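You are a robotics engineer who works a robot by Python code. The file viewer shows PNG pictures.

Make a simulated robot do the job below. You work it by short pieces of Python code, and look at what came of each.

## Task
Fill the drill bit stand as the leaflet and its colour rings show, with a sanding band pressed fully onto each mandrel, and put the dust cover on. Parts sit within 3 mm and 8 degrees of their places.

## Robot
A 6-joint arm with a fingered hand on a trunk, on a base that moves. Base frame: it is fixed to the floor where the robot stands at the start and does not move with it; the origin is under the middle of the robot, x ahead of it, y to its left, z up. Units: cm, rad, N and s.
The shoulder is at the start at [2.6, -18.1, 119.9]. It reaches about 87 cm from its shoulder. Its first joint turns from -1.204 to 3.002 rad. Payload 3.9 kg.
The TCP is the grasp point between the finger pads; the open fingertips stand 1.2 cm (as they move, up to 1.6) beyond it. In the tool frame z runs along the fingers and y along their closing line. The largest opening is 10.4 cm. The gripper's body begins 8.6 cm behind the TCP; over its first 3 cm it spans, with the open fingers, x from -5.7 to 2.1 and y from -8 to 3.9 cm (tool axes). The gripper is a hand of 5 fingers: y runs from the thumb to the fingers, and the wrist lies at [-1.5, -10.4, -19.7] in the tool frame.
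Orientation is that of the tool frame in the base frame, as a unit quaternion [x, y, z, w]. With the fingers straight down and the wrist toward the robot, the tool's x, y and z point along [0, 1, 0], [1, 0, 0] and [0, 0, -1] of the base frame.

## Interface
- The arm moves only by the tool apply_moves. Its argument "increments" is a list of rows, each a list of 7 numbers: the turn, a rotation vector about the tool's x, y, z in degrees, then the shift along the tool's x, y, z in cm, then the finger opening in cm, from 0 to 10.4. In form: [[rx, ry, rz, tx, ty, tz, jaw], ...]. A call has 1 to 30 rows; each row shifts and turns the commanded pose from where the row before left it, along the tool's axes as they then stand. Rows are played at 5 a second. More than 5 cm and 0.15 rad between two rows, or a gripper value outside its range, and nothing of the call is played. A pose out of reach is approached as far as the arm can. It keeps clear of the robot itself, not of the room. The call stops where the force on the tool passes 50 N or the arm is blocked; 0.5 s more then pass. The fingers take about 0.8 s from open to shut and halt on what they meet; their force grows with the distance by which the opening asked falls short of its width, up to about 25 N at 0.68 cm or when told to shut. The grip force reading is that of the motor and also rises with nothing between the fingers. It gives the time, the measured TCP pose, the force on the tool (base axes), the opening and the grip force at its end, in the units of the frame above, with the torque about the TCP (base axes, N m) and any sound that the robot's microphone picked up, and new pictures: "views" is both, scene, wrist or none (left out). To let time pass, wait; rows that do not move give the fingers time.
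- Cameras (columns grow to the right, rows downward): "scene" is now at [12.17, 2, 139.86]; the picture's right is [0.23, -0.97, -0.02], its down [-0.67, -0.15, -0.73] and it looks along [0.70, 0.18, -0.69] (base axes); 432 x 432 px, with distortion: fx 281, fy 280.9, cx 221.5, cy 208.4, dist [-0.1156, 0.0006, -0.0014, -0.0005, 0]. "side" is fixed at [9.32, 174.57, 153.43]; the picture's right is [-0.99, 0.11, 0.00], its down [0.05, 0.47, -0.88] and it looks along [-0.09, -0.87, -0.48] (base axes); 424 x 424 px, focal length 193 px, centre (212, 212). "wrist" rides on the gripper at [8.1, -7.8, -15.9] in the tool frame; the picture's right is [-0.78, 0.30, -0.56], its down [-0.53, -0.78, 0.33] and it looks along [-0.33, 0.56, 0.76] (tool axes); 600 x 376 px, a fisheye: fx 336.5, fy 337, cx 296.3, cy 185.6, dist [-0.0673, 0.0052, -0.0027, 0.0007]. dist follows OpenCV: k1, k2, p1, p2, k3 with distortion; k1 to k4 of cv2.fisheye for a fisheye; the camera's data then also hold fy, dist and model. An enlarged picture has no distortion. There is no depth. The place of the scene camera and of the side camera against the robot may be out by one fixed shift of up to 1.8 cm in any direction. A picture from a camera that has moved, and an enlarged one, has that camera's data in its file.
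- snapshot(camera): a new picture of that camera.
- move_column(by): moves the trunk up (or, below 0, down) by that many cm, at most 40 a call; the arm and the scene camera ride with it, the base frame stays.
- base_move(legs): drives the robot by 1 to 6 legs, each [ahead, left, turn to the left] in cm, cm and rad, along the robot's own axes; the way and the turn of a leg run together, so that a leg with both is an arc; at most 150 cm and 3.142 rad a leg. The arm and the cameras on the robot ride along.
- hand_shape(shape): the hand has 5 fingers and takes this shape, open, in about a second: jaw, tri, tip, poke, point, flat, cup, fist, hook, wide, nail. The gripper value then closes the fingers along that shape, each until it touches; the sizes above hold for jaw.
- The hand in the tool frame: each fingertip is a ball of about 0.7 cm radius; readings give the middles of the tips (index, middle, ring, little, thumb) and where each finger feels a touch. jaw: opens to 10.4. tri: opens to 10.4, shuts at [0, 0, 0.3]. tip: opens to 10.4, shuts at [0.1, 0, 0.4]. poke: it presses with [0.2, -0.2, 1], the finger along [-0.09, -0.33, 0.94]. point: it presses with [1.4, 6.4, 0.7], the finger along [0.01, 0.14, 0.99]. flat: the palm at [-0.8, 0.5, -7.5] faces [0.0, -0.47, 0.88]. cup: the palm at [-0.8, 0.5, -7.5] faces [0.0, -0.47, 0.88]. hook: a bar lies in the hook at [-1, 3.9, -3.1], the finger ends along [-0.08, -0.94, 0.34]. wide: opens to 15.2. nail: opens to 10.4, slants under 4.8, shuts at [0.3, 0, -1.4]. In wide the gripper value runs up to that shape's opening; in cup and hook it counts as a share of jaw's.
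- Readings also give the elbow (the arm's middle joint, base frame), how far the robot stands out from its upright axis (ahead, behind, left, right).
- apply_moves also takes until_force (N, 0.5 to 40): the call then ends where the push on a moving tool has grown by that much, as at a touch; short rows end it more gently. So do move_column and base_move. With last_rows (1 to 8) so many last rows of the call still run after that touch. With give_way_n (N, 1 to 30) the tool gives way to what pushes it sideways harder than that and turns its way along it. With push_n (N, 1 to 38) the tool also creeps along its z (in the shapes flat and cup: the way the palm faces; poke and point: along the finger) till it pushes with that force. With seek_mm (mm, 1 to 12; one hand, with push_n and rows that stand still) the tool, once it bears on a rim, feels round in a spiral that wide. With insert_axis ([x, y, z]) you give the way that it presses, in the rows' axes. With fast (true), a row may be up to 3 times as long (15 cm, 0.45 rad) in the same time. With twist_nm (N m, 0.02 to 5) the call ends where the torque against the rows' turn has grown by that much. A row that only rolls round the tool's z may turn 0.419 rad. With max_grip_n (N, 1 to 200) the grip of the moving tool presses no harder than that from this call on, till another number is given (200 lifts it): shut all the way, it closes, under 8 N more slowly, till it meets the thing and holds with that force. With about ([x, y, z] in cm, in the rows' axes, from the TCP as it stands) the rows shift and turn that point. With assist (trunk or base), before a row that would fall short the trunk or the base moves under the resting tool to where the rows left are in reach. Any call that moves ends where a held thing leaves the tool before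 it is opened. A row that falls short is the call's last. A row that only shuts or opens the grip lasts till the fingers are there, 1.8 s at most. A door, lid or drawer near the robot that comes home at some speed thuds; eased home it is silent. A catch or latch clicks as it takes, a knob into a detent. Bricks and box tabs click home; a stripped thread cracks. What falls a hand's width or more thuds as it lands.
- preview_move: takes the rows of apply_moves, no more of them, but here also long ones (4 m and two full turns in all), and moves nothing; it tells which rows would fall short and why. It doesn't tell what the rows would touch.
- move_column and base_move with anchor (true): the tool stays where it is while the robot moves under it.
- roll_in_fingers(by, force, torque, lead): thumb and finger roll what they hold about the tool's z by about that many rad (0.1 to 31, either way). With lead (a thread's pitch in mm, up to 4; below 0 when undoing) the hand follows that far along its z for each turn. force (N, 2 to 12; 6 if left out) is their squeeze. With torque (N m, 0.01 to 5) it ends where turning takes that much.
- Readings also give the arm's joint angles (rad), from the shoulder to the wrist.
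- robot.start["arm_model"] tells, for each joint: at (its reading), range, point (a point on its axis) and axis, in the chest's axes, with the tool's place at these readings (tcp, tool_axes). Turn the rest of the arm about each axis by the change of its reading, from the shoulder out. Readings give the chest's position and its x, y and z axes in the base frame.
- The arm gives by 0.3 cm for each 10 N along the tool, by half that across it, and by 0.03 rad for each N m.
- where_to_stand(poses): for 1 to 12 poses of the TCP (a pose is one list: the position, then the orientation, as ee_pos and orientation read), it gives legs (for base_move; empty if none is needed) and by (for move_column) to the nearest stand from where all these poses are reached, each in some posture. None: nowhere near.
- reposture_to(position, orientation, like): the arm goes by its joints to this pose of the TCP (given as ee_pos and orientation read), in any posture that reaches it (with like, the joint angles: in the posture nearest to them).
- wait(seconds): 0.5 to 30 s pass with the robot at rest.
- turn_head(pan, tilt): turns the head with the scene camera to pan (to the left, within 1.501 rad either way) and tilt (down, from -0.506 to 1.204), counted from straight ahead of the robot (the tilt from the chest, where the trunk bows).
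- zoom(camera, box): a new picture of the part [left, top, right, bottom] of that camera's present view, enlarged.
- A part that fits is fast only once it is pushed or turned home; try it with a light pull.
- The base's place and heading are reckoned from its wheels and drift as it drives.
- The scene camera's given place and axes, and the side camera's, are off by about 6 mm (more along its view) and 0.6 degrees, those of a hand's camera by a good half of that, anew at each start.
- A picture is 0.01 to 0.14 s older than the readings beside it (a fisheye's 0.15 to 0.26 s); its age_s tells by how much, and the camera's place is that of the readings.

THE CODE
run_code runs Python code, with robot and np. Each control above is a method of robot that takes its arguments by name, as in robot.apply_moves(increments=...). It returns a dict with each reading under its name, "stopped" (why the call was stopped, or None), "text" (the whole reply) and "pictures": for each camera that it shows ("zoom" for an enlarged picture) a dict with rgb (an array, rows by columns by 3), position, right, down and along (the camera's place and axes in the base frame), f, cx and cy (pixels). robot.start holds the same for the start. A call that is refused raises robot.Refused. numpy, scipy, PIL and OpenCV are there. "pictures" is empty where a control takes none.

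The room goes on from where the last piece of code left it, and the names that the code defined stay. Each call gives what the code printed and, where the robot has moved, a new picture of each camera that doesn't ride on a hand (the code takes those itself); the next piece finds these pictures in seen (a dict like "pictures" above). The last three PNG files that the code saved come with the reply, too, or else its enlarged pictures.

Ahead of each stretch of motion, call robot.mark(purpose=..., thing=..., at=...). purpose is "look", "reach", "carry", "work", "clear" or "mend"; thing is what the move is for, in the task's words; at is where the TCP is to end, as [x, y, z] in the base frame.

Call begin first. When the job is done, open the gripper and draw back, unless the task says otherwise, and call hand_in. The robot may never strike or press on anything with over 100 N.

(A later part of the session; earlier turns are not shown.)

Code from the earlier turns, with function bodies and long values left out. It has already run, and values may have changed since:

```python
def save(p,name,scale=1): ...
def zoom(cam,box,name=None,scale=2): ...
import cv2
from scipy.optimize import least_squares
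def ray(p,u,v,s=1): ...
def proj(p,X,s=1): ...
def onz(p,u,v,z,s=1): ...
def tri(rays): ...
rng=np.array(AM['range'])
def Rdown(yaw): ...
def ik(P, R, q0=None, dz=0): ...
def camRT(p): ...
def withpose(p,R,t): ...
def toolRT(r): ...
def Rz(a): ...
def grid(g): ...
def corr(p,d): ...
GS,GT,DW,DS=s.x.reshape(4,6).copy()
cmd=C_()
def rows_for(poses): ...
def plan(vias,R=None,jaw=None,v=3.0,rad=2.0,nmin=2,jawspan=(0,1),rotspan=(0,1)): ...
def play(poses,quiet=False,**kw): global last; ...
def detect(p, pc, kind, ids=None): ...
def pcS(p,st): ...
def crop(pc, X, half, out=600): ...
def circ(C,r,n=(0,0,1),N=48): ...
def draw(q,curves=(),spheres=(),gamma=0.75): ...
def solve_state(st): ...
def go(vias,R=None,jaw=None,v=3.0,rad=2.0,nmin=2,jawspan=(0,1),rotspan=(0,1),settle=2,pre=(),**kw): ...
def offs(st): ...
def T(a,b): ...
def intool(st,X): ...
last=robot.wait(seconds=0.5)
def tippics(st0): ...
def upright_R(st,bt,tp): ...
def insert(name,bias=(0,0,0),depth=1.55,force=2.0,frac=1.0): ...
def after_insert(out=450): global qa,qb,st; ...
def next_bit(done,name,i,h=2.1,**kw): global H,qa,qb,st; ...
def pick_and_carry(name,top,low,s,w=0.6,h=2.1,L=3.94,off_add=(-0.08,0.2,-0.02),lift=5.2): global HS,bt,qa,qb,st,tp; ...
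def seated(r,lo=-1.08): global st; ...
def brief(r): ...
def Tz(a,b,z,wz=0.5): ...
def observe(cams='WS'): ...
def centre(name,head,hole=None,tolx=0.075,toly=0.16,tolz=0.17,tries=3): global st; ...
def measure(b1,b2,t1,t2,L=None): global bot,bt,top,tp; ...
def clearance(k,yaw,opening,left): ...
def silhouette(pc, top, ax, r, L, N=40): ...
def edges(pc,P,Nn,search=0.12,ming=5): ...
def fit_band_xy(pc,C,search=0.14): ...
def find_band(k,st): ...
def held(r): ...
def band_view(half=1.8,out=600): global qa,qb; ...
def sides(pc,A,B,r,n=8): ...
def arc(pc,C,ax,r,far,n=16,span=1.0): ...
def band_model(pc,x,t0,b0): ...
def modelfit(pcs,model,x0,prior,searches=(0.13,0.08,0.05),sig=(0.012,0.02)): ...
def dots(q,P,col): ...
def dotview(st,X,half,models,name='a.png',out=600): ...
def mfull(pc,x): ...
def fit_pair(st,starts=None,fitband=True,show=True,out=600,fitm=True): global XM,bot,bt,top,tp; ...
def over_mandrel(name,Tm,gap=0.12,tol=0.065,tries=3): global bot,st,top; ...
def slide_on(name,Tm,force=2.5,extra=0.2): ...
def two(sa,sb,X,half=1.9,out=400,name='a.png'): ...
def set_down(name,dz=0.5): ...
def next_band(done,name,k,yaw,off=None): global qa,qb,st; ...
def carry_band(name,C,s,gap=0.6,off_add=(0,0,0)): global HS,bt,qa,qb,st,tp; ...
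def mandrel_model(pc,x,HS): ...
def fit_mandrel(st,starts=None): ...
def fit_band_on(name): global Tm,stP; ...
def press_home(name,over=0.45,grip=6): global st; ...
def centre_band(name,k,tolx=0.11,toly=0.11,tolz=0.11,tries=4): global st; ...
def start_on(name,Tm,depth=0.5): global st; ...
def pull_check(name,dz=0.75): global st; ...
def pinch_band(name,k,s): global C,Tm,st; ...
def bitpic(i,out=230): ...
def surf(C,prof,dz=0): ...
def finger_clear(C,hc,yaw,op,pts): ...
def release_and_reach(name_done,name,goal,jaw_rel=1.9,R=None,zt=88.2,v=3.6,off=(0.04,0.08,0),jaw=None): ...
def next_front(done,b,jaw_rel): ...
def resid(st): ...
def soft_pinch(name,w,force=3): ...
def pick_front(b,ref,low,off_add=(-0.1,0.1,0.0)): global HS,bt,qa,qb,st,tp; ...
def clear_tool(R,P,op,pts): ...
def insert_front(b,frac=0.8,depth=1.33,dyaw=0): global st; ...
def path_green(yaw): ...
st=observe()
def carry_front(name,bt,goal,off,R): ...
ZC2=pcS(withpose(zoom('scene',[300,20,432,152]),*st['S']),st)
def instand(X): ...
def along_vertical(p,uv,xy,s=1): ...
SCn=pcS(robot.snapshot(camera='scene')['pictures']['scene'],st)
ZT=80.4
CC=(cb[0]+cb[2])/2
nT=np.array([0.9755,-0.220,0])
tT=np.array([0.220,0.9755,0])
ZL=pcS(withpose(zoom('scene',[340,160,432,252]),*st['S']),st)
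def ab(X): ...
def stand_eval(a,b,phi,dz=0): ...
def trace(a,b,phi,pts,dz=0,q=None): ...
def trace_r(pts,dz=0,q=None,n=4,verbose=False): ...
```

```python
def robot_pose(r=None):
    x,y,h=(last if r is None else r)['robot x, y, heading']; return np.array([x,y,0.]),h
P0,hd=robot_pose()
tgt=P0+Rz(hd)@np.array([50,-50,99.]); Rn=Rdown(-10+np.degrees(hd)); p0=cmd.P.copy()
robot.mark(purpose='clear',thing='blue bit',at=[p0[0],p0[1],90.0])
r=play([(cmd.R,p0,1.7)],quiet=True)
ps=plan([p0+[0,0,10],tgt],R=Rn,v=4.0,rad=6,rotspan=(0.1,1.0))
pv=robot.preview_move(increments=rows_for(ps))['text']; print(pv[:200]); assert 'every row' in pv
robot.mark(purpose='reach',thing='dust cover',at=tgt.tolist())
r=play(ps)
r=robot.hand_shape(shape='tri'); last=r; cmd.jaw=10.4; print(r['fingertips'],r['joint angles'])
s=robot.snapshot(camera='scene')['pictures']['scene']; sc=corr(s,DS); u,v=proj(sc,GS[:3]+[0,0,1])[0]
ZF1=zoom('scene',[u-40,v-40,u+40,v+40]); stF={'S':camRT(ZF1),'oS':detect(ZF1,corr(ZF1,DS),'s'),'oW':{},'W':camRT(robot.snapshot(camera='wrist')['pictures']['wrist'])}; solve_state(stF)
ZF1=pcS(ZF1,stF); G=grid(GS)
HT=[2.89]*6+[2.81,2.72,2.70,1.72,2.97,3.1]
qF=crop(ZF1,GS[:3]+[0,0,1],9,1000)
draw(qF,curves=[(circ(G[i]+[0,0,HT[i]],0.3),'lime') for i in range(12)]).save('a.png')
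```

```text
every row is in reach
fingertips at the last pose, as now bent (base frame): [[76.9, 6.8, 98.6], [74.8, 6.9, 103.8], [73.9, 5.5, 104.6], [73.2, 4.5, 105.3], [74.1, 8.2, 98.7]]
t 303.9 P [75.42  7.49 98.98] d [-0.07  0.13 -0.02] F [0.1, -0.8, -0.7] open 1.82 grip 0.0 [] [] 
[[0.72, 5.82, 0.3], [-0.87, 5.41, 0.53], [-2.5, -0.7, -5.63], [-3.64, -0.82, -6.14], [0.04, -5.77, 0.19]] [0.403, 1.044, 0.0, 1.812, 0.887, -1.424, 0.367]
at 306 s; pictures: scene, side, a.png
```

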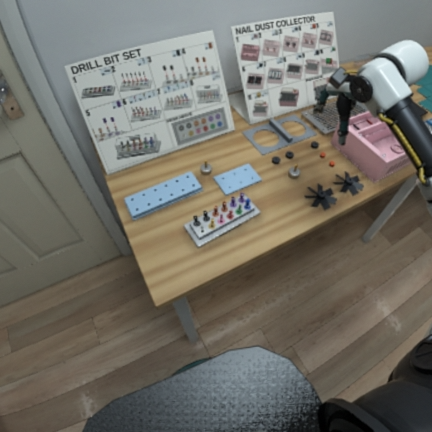

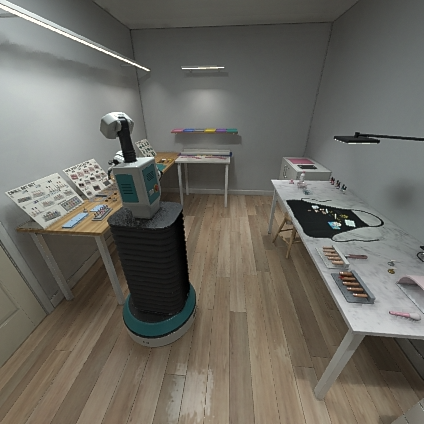

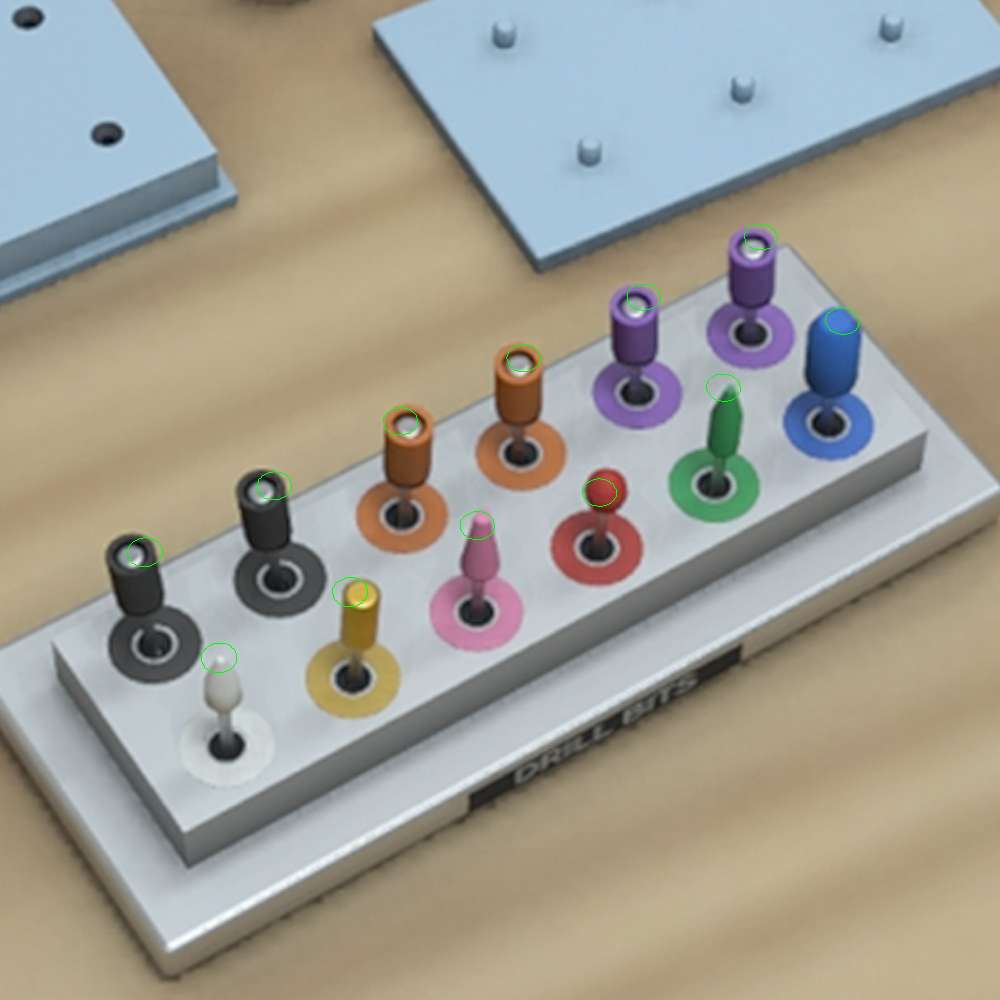

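```python
def arc_leg(P1,h1):
    P0,h0=robot_pose(); th=h1-h0; d=Rz(-h0)@(np.r_[P1[:2],0]-P0)
    d=Rz(-th/2)@d*((th/2)/np.sin(th/2) if abs(th)>1e-4 else 1)
    return [float(d[0]),float(d[1]),float(th)]
HOME=robot_pose()
P1=31.0*nT-22*tT; h1=np.radians(25.3); leg=arc_leg(P1,h1); print(P1,leg)
robot.mark(purpose='reach',thing='dust cover',at=(P1+Rz(h1)@np.array([50,-50,99.])).tolist())
r=robot.base_move(legs=[leg]); last=r
cmd.R,cmd.P=toolRT(r)
print(r['stopped'],r['robot x, y, heading'],r['ee_pos'],ab(robot_pose()[0]),r.get('heard'))
print([l for l in r['text'].split('\n') if 'heard' in l or 'bump' in l])
```

```text
[ 25.401 -28.281   0.   ] [-24.012366741611782, -97.55307404093668, 0.7115683007545655]
None [24.65, -28.76, 0.469] [91.89, -50.34, 99.01] [ 30.4 -22.6] None
[]
at 314 s; pictures: scene, side
```

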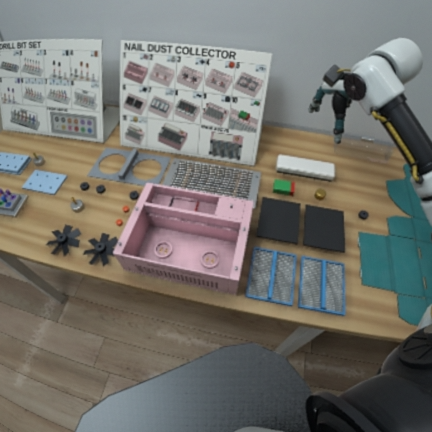

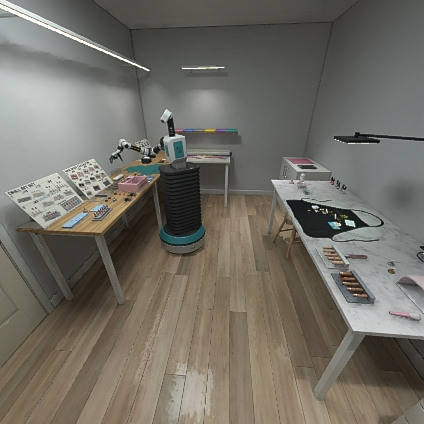

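```python
CS=corr(zoom('scene',[328,112,398,182]),DS); save(CS,'a.png',2)
w=robot.snapshot(camera='wrist')['pictures']['wrist']; save(w,'b.png',1.5)
print(proj(corr(w,DW),CC+[0,0,3]))
```

```text
[[369.295 320.578]]
at 317 s; pictures: a.png, b.png
```

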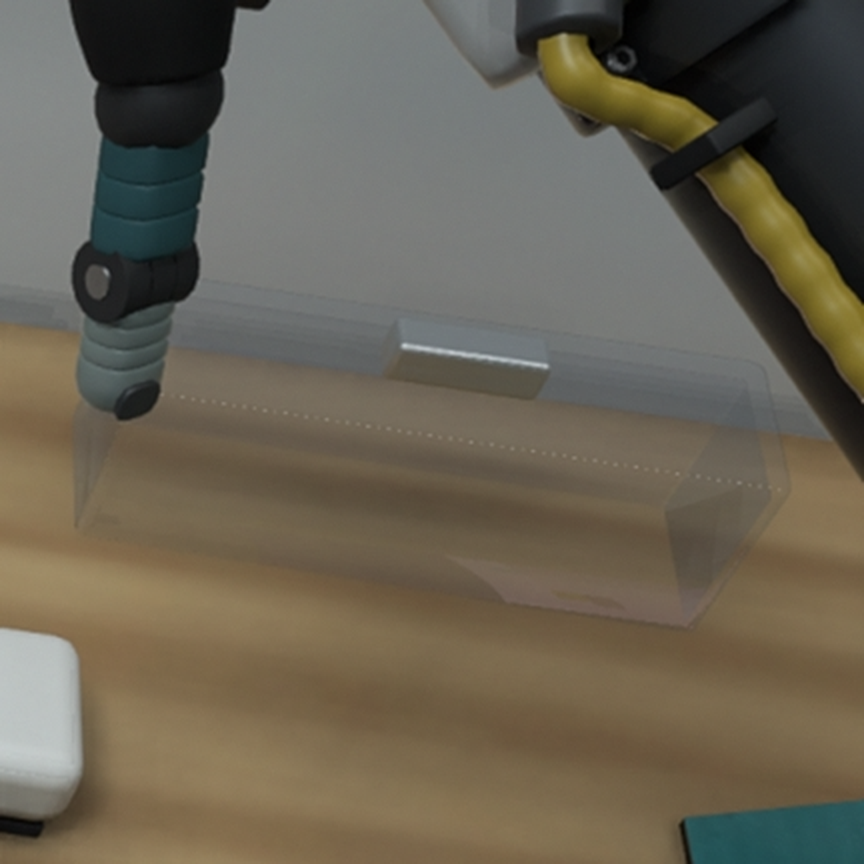

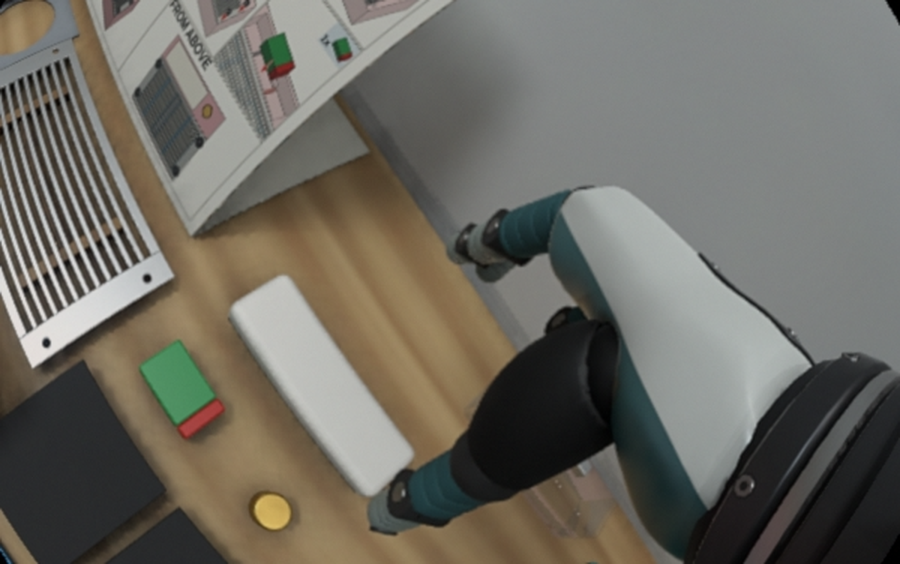

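```python
A=onz(CS,77,527,ZT,2); Bq=onz(CS,692,627,ZT,2); Cq=onz(CS,665,512,ZT,2); print(A,Bq,Cq,np.linalg.norm(A-Bq),np.linalg.norm(Cq-Bq))
cyaw=np.degrees(np.arctan2(*(A-Bq)[1::-1]))-90; CC=(A+Bq)/2+Rz(np.radians(cyaw))@[2.55,0,0]; print('centre',CC,'yaw',cyaw)
print(along_vertical(CS,(788,493),Bq[:2],2),along_vertical(CS,(474,343),CC[:2],2))
print([onz(CS,*uv,86.6,2) for uv in ((403,345),(550,367),(400,320),(543,342))])
print('back edge',onz(CS,0,323,ZT,2),onz(CS,830,440,ZT,2))
Rc=Rdown(cyaw); tgt=CC+[0,0,10.0]
ps=plan([tgt+[0,0,4]+Rz(np.radians(cyaw))@[-3,1,0],tgt],R=Rc,jaw=3.6,v=4.0,rad=5,jawspan=(0,0.7))
js=np.array([p[2] for p in ps]); print(js.round(2))
chk=ps+[(Rc,tgt+[0,0,-3.6],3.6)]
pv=robot.preview_move(increments=rows_for(chk))['text']; print(pv[:300])
```

```text
[102.569 -59.87   80.4  ] [ 99.454 -76.107  80.4  ] [104.111 -76.82   80.4  ] 16.53271532281589 4.711770552132384
centre [103.516 -68.469  80.4  ] yaw -10.86053258676813
[ 99.431 -76.135  85.287] [103.488 -68.513  86.549]
[array([103.234, -66.54 ,  86.6  ]), array([102.546, -70.232,  86.6  ]), array([104.273, -66.731,  86.6  ]), array([103.568, -70.342,  86.6  ])]
back edge [111.419 -59.326  80.4  ] [107.481 -82.627  80.4  ]
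[10.16  9.47  8.4   7.04  5.54  4.04  3.6   3.6   3.6   3.6 ]
every row is in reach
fingertips at the last pose, as now bent (base frame): [[109.2, -68.9, 86.6], [109.1, -70.6, 86.5], [102.3, -70.9, 92.4], [102.0, -72.0, 93.0], [97.7, -67.4, 86.6]]
at 319 s; pictures: scene, side
```

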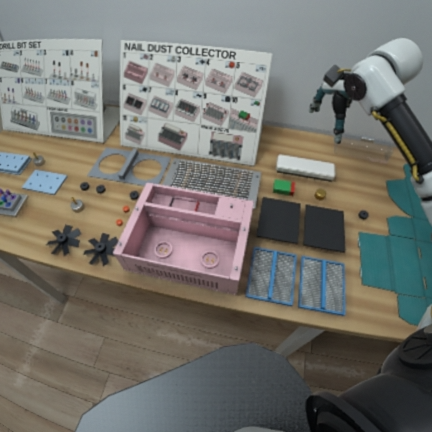

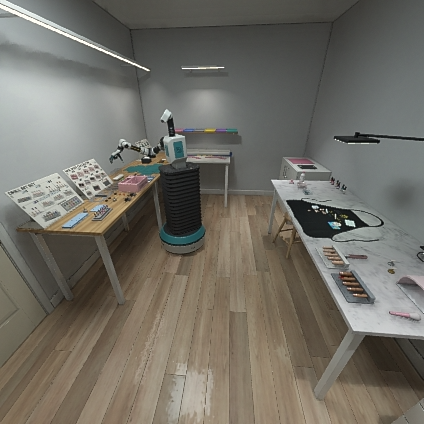

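```python
ps[0]=(ps[0][0],ps[0][1],10.0)
robot.mark(purpose='reach',thing='dust cover',at=(CC+[0,0,6.2]).tolist())
r=play(ps+[ps[-1]]*3); print(r['fingertips'],r['joint angles'])
def wzoom(box): return corr(zoom('wrist',box),DW)
def enhance(q,lo=1,hi=99):
    a=np.asarray(q['rgb']).astype(np.float32); bl=cv2.GaussianBlur(a,(0,0),14); sm=cv2.GaussianBlur(a,(0,0),1.0)
    o=dict(q); o['rgb']=np.clip(0.6*bl+50+3.0*(sm-bl),0,255).astype(np.uint8); return o
Wc1=wzoom([120,90,330,300]); save(Wc1,'a.png',1.6)
w=robot.snapshot(camera='wrist')['pictures']['wrist']; save(w,'b.png',1.3)
```

```text
t 322.8 P [103.41 -68.46  90.45] d [-0.11  0.01  0.05] F [-1.1, 0.3, -1.0] open 3.65 grip 0.0 ['mean force: [0.06, -0.08, 0.01]'] [] 
[[0.96, 2.49, 0.39], [-0.92, 2.46, 0.41], [-2.55, -0.7, -5.5], [-3.58, -0.82, -6.19], [-0.04, -2.58, 0.27]] [0.951, 0.81, 0.0, 0.689, 0.438, -1.082, 0.063]
at 323 s; pictures: scene, side, a.png, b.png
```

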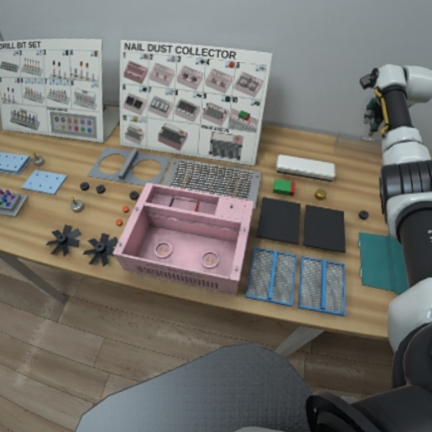

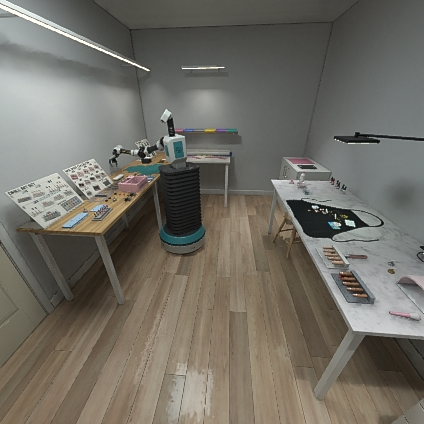

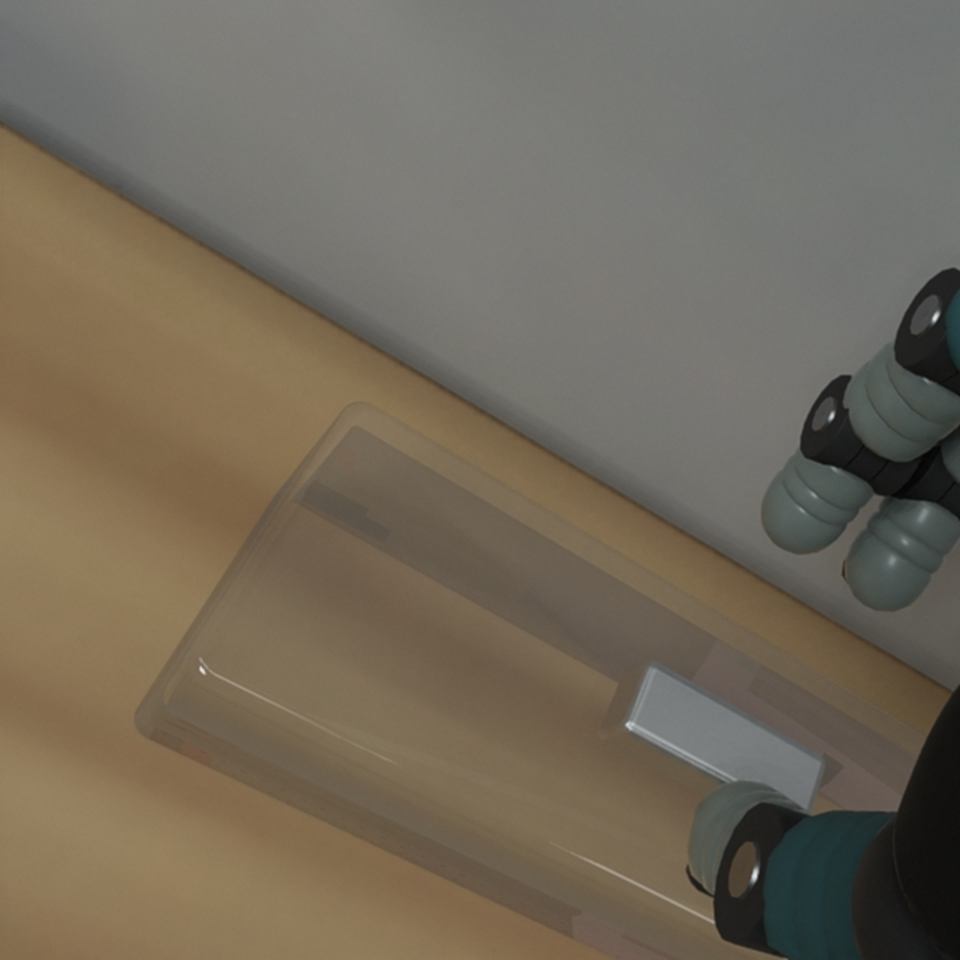

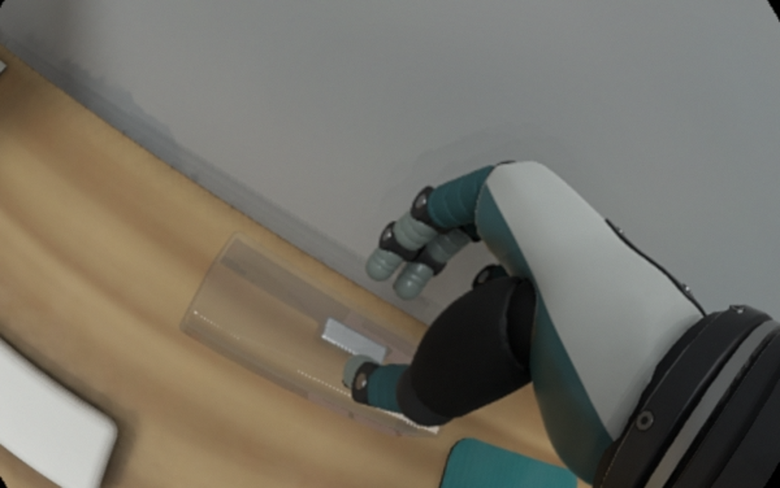

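```python
for nm,a,b in (('BL',(652,662),(400,320)),('FL',(627,727),(403,345)),('BR',(826,757),(543,342))):
    print(nm,tri([ray(Wc1,*a,1.6),ray(CS,*b,2)]))
Wc2=wzoom([130,170,225,265]); Wc3=wzoom([270,270,360,360]); Wc4=wzoom([225,215,325,315])
save(enhance(Wc2),'a.png',1.6); save(enhance(Wc3),'b.png',1.2)
print(Wc2['position'],last['ee_pos'])
```

```text
BL (array([104.73 , -67.307,  86.258]), [0.2803559137624238, 0.2803559137624045])
FL (array([103.466, -67.007,  86.436]), [0.30260079691635894, 0.3026007969163722])
BR (array([104.001, -70.95 ,  86.374]), [0.33455813171500043, 0.3345581317150082])
[ 97.584 -58.7   106.404] [103.41, -68.46, 90.45]
at 323 s; pictures: a.png, b.png
```

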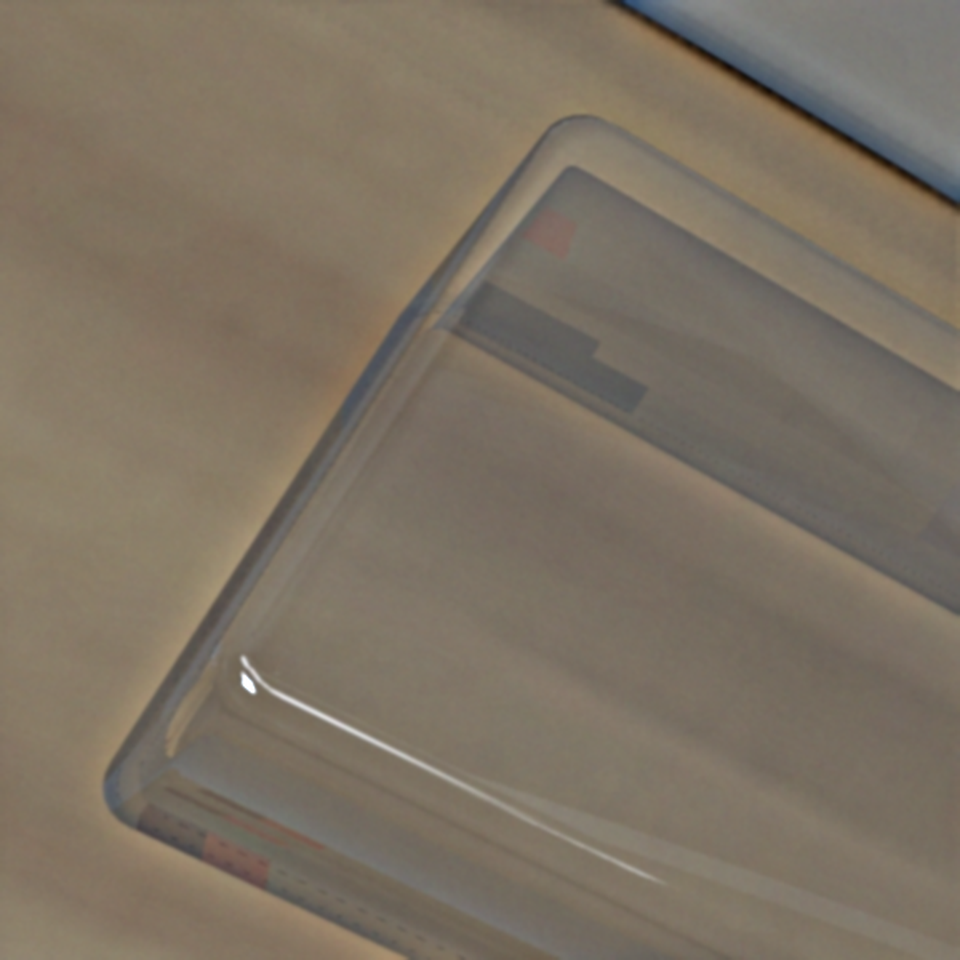

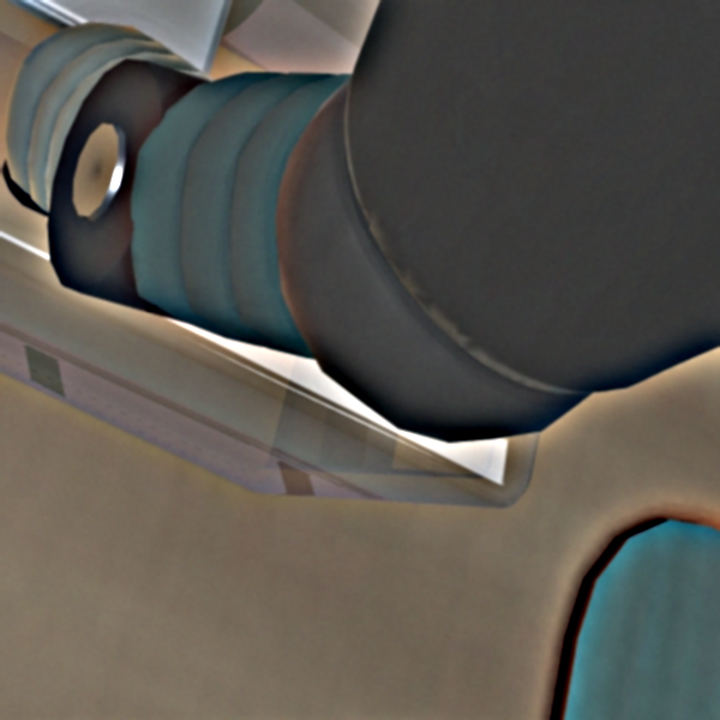

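```python
def linedist(p,uv,s,A,B):
    o,d=ray(p,*uv,s); a=(B-A)/np.linalg.norm(B-A); n=np.cross(d,a); n/=np.linalg.norm(n); return (o-A)@n
def cover_pts(x):
    c=np.array(x[:3]); R=Rz(x[3]); return lambda u,v,w: c+R@np.array([u,v,w])
def f(x):
    P=cover_pts(x); hx,hy,hz,t,rr,ax_,ay_,az_=x[4:12]; res=[]
    L=lambda p,s,uvs,A,B,r=0: [ (abs(linedist(p,uv,s,P(*A),P(*B)))-r if r else linedist(p,uv,s,P(*A),P(*B)))/0.015 for uv in uvs]
    res+=L(Wc2,1.6,[(140,831),(380,947)],(-hx,-1,0),(-hx,1,0))+L(Wc3,1.2,[(0,372),(250,490)],(-hx,-1,0),(-hx,1,0))
    res+=L(Wc2,1.6,[(115,760),(250,553),(395,325)],(-1,hy,0),(1,hy,0))
    res+=L(Wc2,1.6,[(620,127),(960,333)],(hx-rr,-1,hz-rr),(hx-rr,1,hz-rr),rr)
    res+=L(Wc2,1.6,[(545,135),(480,215)],(-1,hy-rr,hz-rr),(1,hy-rr,hz-rr),rr)
    res+=L(Wc2,1.6,[(571,166),(960,390)],(hx-t,-1,hz-t),(hx-t,1,hz-t))
    res+=L(Wc2,1.6,[(571,166),(450,303)],(-1,hy-t,hz-t),(1,hy-t,hz-t))
    res+=L(Wc2,1.6,[(445,328),(960,614)],(hx-t,-1,0),(hx-t,1,0))
    res+=L(Wc3,1.2,[(270,493),(500,506)],(-hx+rr,-hy+rr,0),(-hx+rr,-hy+rr,1),rr)
    res+=L(Wc3,1.2,[(538,440)],(-1,-hy+rr,hz-rr),(1,-hy+rr,hz-rr),rr)
    res+=list((proj(Wc3,P(-hx+t,-hy+t,hz-t),1.2)[0]-[503,484])/3)
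    for uv,k in (((652,662),(1,1)),((627,727),(-1,1)),((826,757),(1,-1))):
        res+=list((proj(Wc1,P(k[0]*ax_,k[1]*ay_,hz+az_),1.6)[0]-uv)/2)
    res+=[(x[2]-80.42)/0.1,(hy-8.27)/0.1,(rr-0.28)/0.08,(t-0.2)/0.1,(az_-1.2)/0.2]
    return np.array(res)
s=least_squares(f,[*CC,np.radians(cyaw),2.55,8.25,4.95,0.2,0.28,0.6,2.0,1.2],loss='soft_l1'); XC=s.x
print('centre',XC[:3],'yaw',np.degrees(XC[3]),'hx,hy,hz,t,r',XC[4:9],'handle',XC[9:]); print(s.fun.round(1))
print(np.sqrt(np.diag(np.linalg.inv(s.jac.T@s.jac))).round(3))
```

```text
centre [103.612 -69.261  80.458] yaw -10.597412527382156 hx,hy,hz,t,r [2.743 8.376 4.794 0.321 0.066] handle [0.626 1.91  1.284]
[  0.9  -0.5  -0.1  -0.3   0.6   1.2   0.1   1.4   0.1  -0.8   5.   -2.9  -0.4   0.2 -14.6  -0.2   0.4  -0.2   0.3  -0.2  -3.7  -0.6   0.7   0.1  -0.4   0.6
   0.1   1.9   0.4   1.1  -2.7   1.2   0.4]
[0.027 0.048 0.108 0.001 0.016 0.039 0.041 0.013 0.008 0.028 0.028 0.047]
at 323 s; pictures: none, as the robot has not moved
```

```python
import inspect
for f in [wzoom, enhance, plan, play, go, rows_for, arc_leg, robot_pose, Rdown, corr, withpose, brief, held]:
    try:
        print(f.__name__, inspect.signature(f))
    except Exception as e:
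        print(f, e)
r=robot.snapshot(camera="wrist")
print(r['text'])
save(r['pictures']['wrist'],'w.png') if False else None
from PIL import Image
Image.fromarray(r['pictures']['wrist']['rgb']).resize((1200,752),Image.LANCZOS).save('w.png')
r2=robot.snapshot(camera="scene")
Image.fromarray(r2['pictures']['scene']['rgb']).resize((864,864),Image.LANCZOS).save('s.png')
print(XC, cmd.P, cmd.jaw)
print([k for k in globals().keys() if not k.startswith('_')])
```

```text
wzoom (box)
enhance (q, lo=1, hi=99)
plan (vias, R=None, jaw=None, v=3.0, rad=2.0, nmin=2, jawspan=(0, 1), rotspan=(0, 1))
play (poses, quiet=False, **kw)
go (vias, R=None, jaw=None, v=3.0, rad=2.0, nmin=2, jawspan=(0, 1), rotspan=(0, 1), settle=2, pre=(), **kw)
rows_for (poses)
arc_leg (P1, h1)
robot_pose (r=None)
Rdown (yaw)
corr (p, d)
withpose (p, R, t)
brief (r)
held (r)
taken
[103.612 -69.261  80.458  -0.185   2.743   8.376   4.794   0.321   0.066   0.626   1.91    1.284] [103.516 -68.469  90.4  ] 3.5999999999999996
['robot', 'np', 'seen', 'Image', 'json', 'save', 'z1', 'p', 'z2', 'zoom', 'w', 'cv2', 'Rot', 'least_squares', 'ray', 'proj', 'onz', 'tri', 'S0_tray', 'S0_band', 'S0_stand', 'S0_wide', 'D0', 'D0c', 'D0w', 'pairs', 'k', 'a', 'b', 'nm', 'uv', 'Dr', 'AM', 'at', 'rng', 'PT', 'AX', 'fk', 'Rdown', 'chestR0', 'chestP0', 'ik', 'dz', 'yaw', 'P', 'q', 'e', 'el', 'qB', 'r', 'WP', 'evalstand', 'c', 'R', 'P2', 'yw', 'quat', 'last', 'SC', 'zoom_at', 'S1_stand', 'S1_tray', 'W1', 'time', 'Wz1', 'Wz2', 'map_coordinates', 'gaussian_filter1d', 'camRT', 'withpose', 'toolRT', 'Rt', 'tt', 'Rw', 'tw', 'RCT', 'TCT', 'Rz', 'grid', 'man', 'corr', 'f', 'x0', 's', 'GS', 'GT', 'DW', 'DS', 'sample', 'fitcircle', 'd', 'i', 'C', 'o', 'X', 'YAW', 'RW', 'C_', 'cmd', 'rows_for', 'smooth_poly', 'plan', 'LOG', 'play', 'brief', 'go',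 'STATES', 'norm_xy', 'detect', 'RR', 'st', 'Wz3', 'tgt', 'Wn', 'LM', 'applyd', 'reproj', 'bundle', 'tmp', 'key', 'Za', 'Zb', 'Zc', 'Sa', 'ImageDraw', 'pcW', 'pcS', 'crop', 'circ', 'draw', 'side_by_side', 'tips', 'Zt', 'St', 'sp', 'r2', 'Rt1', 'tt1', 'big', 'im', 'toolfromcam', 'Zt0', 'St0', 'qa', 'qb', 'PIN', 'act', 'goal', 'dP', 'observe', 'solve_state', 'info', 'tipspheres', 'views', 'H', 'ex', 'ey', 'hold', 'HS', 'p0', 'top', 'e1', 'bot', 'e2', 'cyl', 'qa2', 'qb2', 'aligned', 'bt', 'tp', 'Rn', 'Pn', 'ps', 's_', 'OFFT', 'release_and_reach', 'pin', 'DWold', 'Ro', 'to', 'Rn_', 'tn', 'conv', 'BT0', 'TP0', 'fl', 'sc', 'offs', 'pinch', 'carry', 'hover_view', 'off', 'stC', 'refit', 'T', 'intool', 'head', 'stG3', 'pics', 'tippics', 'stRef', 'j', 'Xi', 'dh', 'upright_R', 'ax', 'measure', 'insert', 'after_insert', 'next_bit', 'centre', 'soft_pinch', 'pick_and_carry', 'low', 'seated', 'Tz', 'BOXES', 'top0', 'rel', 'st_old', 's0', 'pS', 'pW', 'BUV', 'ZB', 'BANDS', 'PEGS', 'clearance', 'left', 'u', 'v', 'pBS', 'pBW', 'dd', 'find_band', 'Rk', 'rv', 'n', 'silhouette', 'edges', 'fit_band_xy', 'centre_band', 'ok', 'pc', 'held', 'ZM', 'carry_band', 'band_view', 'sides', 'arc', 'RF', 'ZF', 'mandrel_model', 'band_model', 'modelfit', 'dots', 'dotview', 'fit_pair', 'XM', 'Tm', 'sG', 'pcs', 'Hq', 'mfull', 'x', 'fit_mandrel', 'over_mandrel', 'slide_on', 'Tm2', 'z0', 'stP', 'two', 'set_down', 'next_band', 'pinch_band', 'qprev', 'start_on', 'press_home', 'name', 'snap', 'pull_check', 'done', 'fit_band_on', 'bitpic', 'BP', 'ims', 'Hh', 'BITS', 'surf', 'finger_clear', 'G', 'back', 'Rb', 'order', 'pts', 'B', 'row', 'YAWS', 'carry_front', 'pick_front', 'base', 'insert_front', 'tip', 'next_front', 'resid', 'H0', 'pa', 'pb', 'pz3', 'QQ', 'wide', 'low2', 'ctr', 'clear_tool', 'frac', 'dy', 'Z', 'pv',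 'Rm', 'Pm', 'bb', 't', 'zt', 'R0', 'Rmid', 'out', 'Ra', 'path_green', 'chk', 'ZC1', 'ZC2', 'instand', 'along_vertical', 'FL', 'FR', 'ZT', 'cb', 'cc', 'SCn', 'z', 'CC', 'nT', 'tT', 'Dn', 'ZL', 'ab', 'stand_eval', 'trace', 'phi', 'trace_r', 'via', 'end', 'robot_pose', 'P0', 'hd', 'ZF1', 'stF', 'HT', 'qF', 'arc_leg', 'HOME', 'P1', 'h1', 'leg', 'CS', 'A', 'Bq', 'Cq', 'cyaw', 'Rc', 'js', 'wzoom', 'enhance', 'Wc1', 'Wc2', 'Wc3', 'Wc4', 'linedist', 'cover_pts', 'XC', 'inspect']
at 323 s; pictures: w.png, s.png
```

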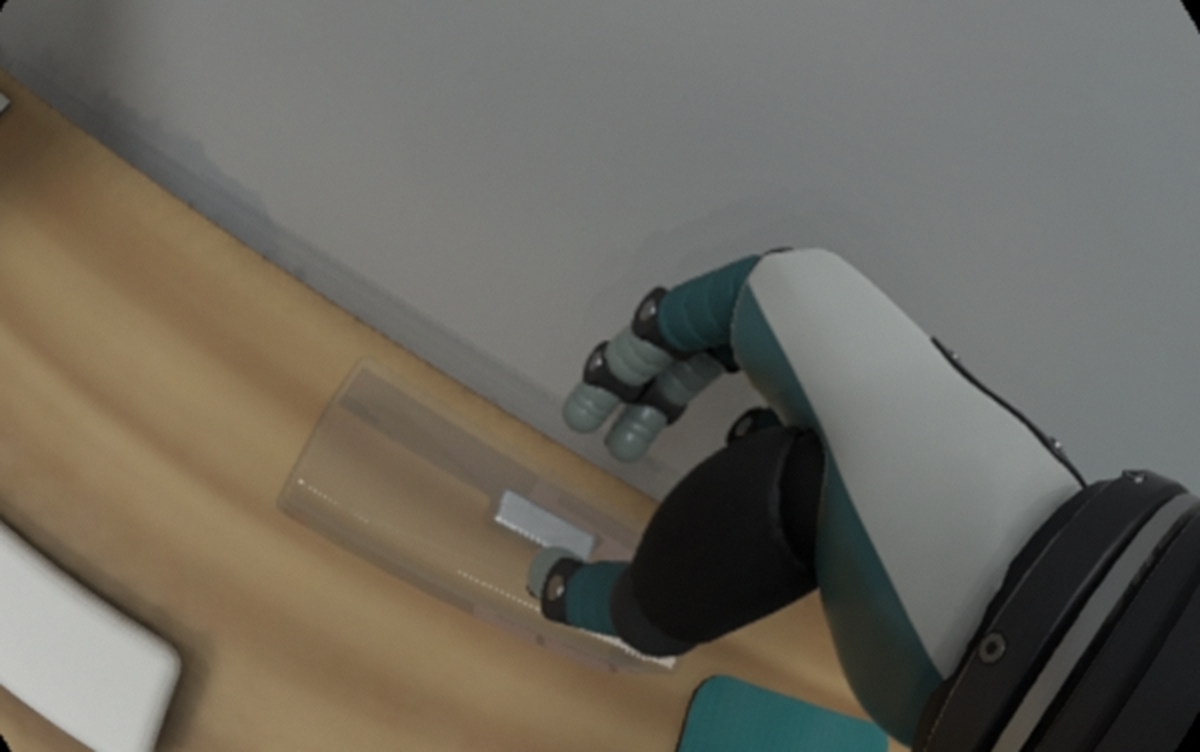

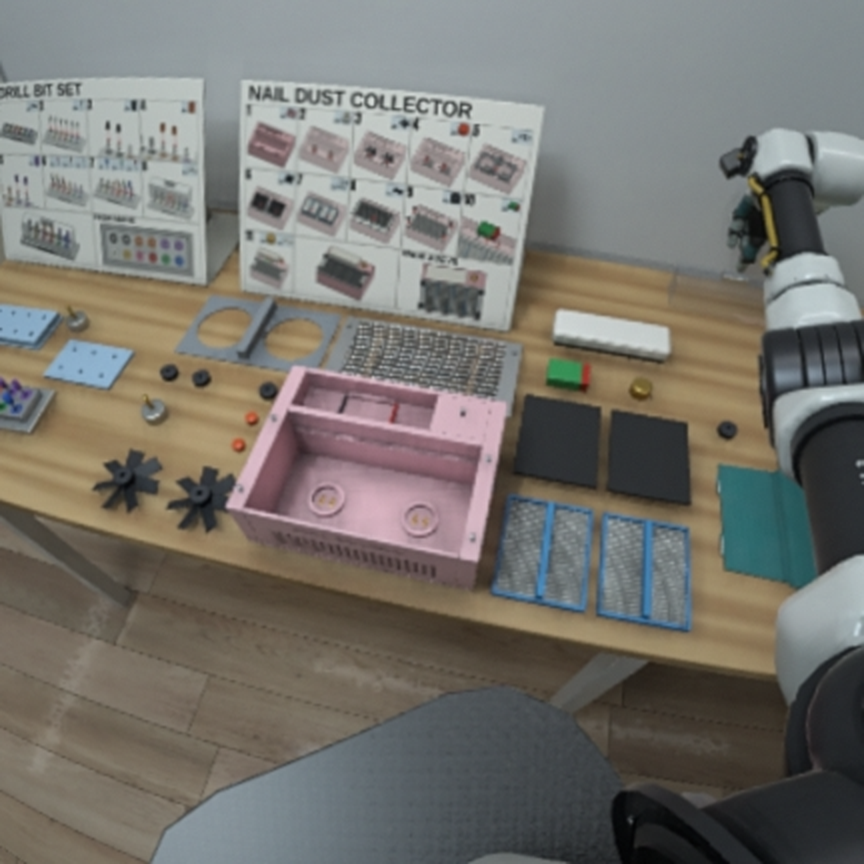

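```python
def boxlines(F,a,b,z0,z1):
    L=[]
    for z in (z0,z1):
        L.append(np.array([F(-a,-b,z),F(a,-b,z),F(a,b,z),F(-a,b,z),F(-a,-b,z)]))
    for u in (-a,a):
        for v in (-b,b): L.append(np.array([F(u,v,z0),F(u,v,z1)]))
    return L
F=cover_pts(XC)
cur=[(l,(255,0,0)) for l in boxlines(F,XC[4],XC[5],0,XC[6])]+[(l,(0,255,0)) for l in boxlines(F,XC[9],XC[10],XC[6],XC[6]+XC[11])]
q1=wzoom([130,160,250,280]); q2=wzoom([230,225,350,345])
ims=[draw(enhance(q1),cur,gamma=1),draw(enhance(q2),cur,gamma=1)]
o=Image.new('RGB',(1200,1200))
o.paste(ims[0],(0,0)); o.paste(ims[1],(600,0)); o.paste(draw(enhance(q1),gamma=1),(0,600)); o.paste(draw(enhance(q2),gamma=1),(600,600)); o.save('c.png')
```

```text
at 323 s; pictures: c.png
```

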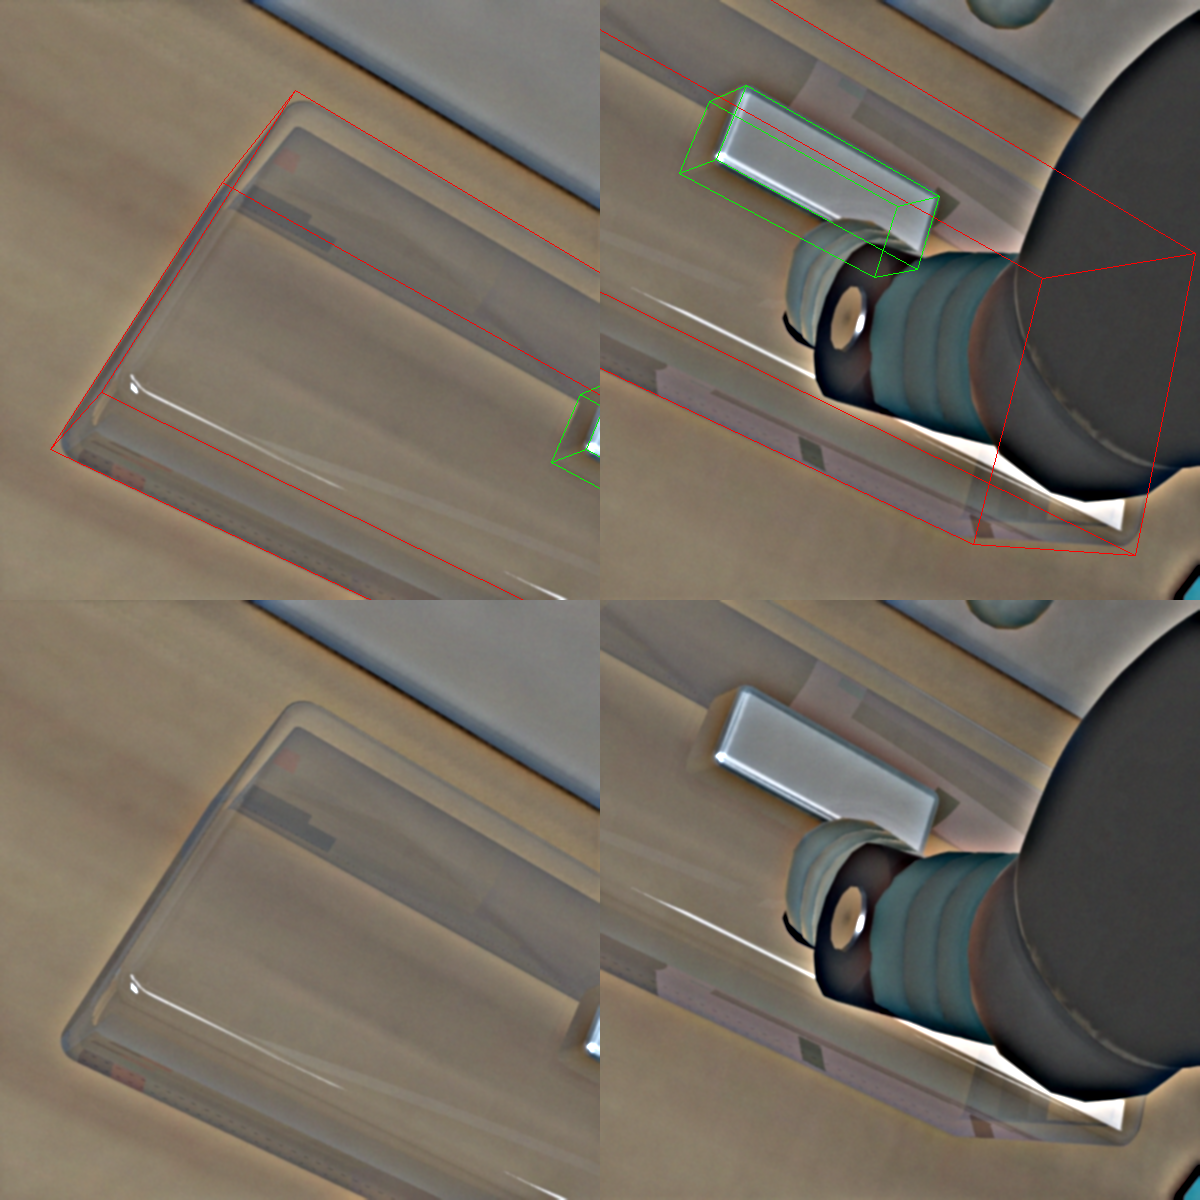

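```python
Rc=Rdown(np.degrees(XC[3]))
goal=np.r_[XC[:2],86.48]-0.12*Rc[:,0]
robot.mark(purpose="reach",thing="dust cover",at=[float(v) for v in goal])
r=go([goal+[0.03,0,2.0],goal+[0.03,0,0]],R=Rc,jaw=3.0,v=1.2,rad=1.5,until_force=4)
print(r['fingertips'],r['joint angles'])
q1=wzoom([90,110,250,270]); q2=wzoom([220,160,340,280]); q3=wzoom([230,226,380,376])
o=Image.new('RGB',(1200,1200))
o.paste(draw(enhance(q1),cur,gamma=1),(0,0)); o.paste(draw(q2,cur),(600,0)); o.paste(draw(enhance(q3),cur,gamma=1),(600,600))
w=robot.snapshot(camera='wrist')['pictures']['wrist']; o.paste(Image.fromarray(w['rgb']),(0,700)); o.save('c.png')
```

```text
t 325.3 P [103.59 -69.36  86.4 ] d [-0.03  0.02 -0.08] F [-0.4, 0.7, -0.2] open 3.12 grip 0.0 ['mean force: [-0.01, 0.25, 0.15]'] [] 
[[0.91, 2.18, 0.41], [-0.9, 2.33, 0.37], [-2.55, -0.7, -5.5], [-3.68, -0.81, -6.28], [0.05, -2.31, 0.34]] [1.148, 0.77, 0.0, 0.291, 0.394, -0.859, -0.11]
at 325 s; pictures: scene, side, c.png
```

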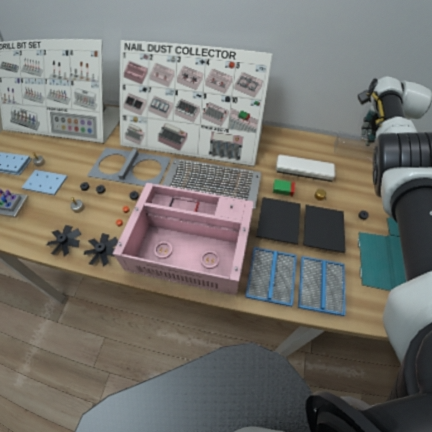

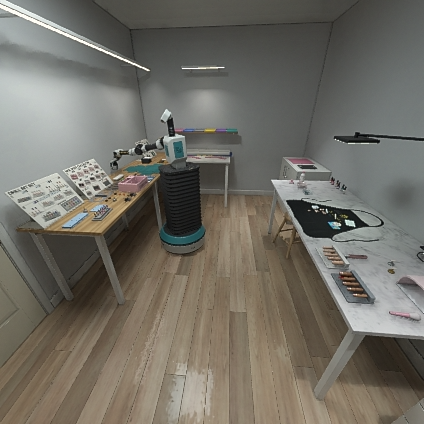

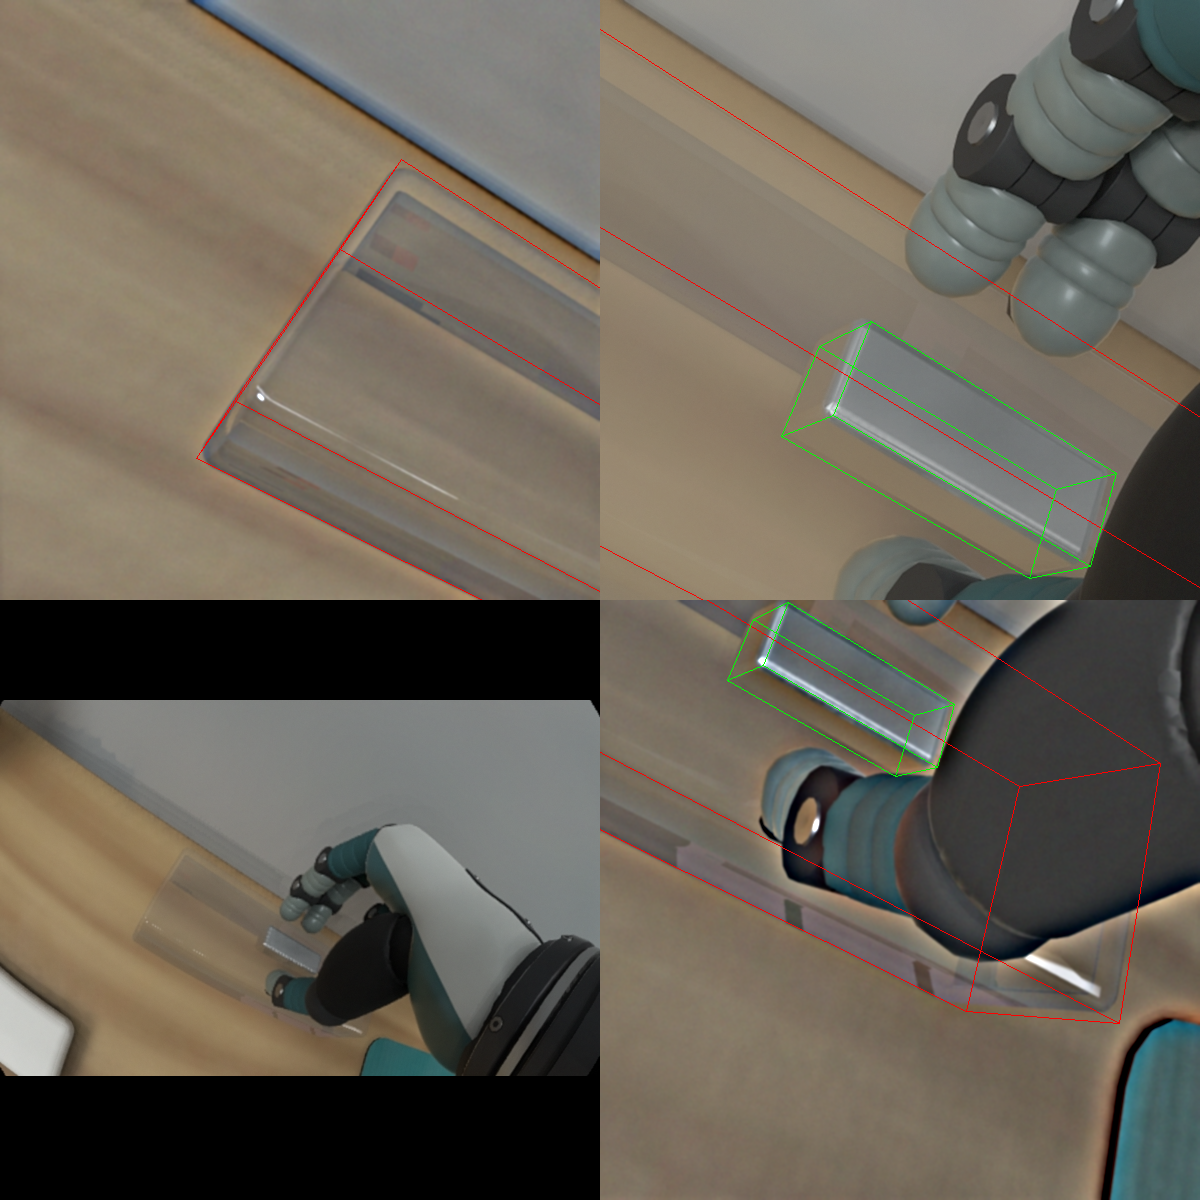

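```python
CB=[[135,150,225,240],[120,205,210,295],[240,200,340,300],[280,286,370,376],[190,250,290,350],[200,165,290,255]]
PRE=[wzoom(b) for b in CB]; rPRE=last
robot.mark(purpose="reach",thing="dust cover",at=[float(v) for v in cmd.P])
ps=[(cmd.R,cmd.P,j) for j in (2.0,1.4,1.0,1.0,0.0,0.0)]
r=play(ps,max_grip_n=12)
print(r['fingertips'])
POST=[wzoom(b) for b in CB]; rPOST=last
o=Image.new('RGB',(1800,1200))
for i,q in enumerate(POST): o.paste(draw(enhance(q),cur,gamma=1),(600*(i%3),600*(i//3)))
o.save('c.png')
```

```text
t 327.6 P [103.6  -69.37  86.41] d [-0.02  0.01 -0.07] F [-0.5, -0.1, 0.4] open 1.49 grip 11.6 ['mean force: [0.01, -0.3, -0.12]', 'touch: [[0.93, 0.82, 0.41], [-0.94, 0.79, 0.37], -, -, [0.02, -0.63, 0.21]]'] [] 
[[0.85, 1.23, 0.42], [-0.89, 1.33, 0.35], [-2.44, -0.54, -6.53], [-3.77, -0.62, -6.98], [-0.06, -1.12, 0.16]]
at 328 s; pictures: scene, side, c.png
```

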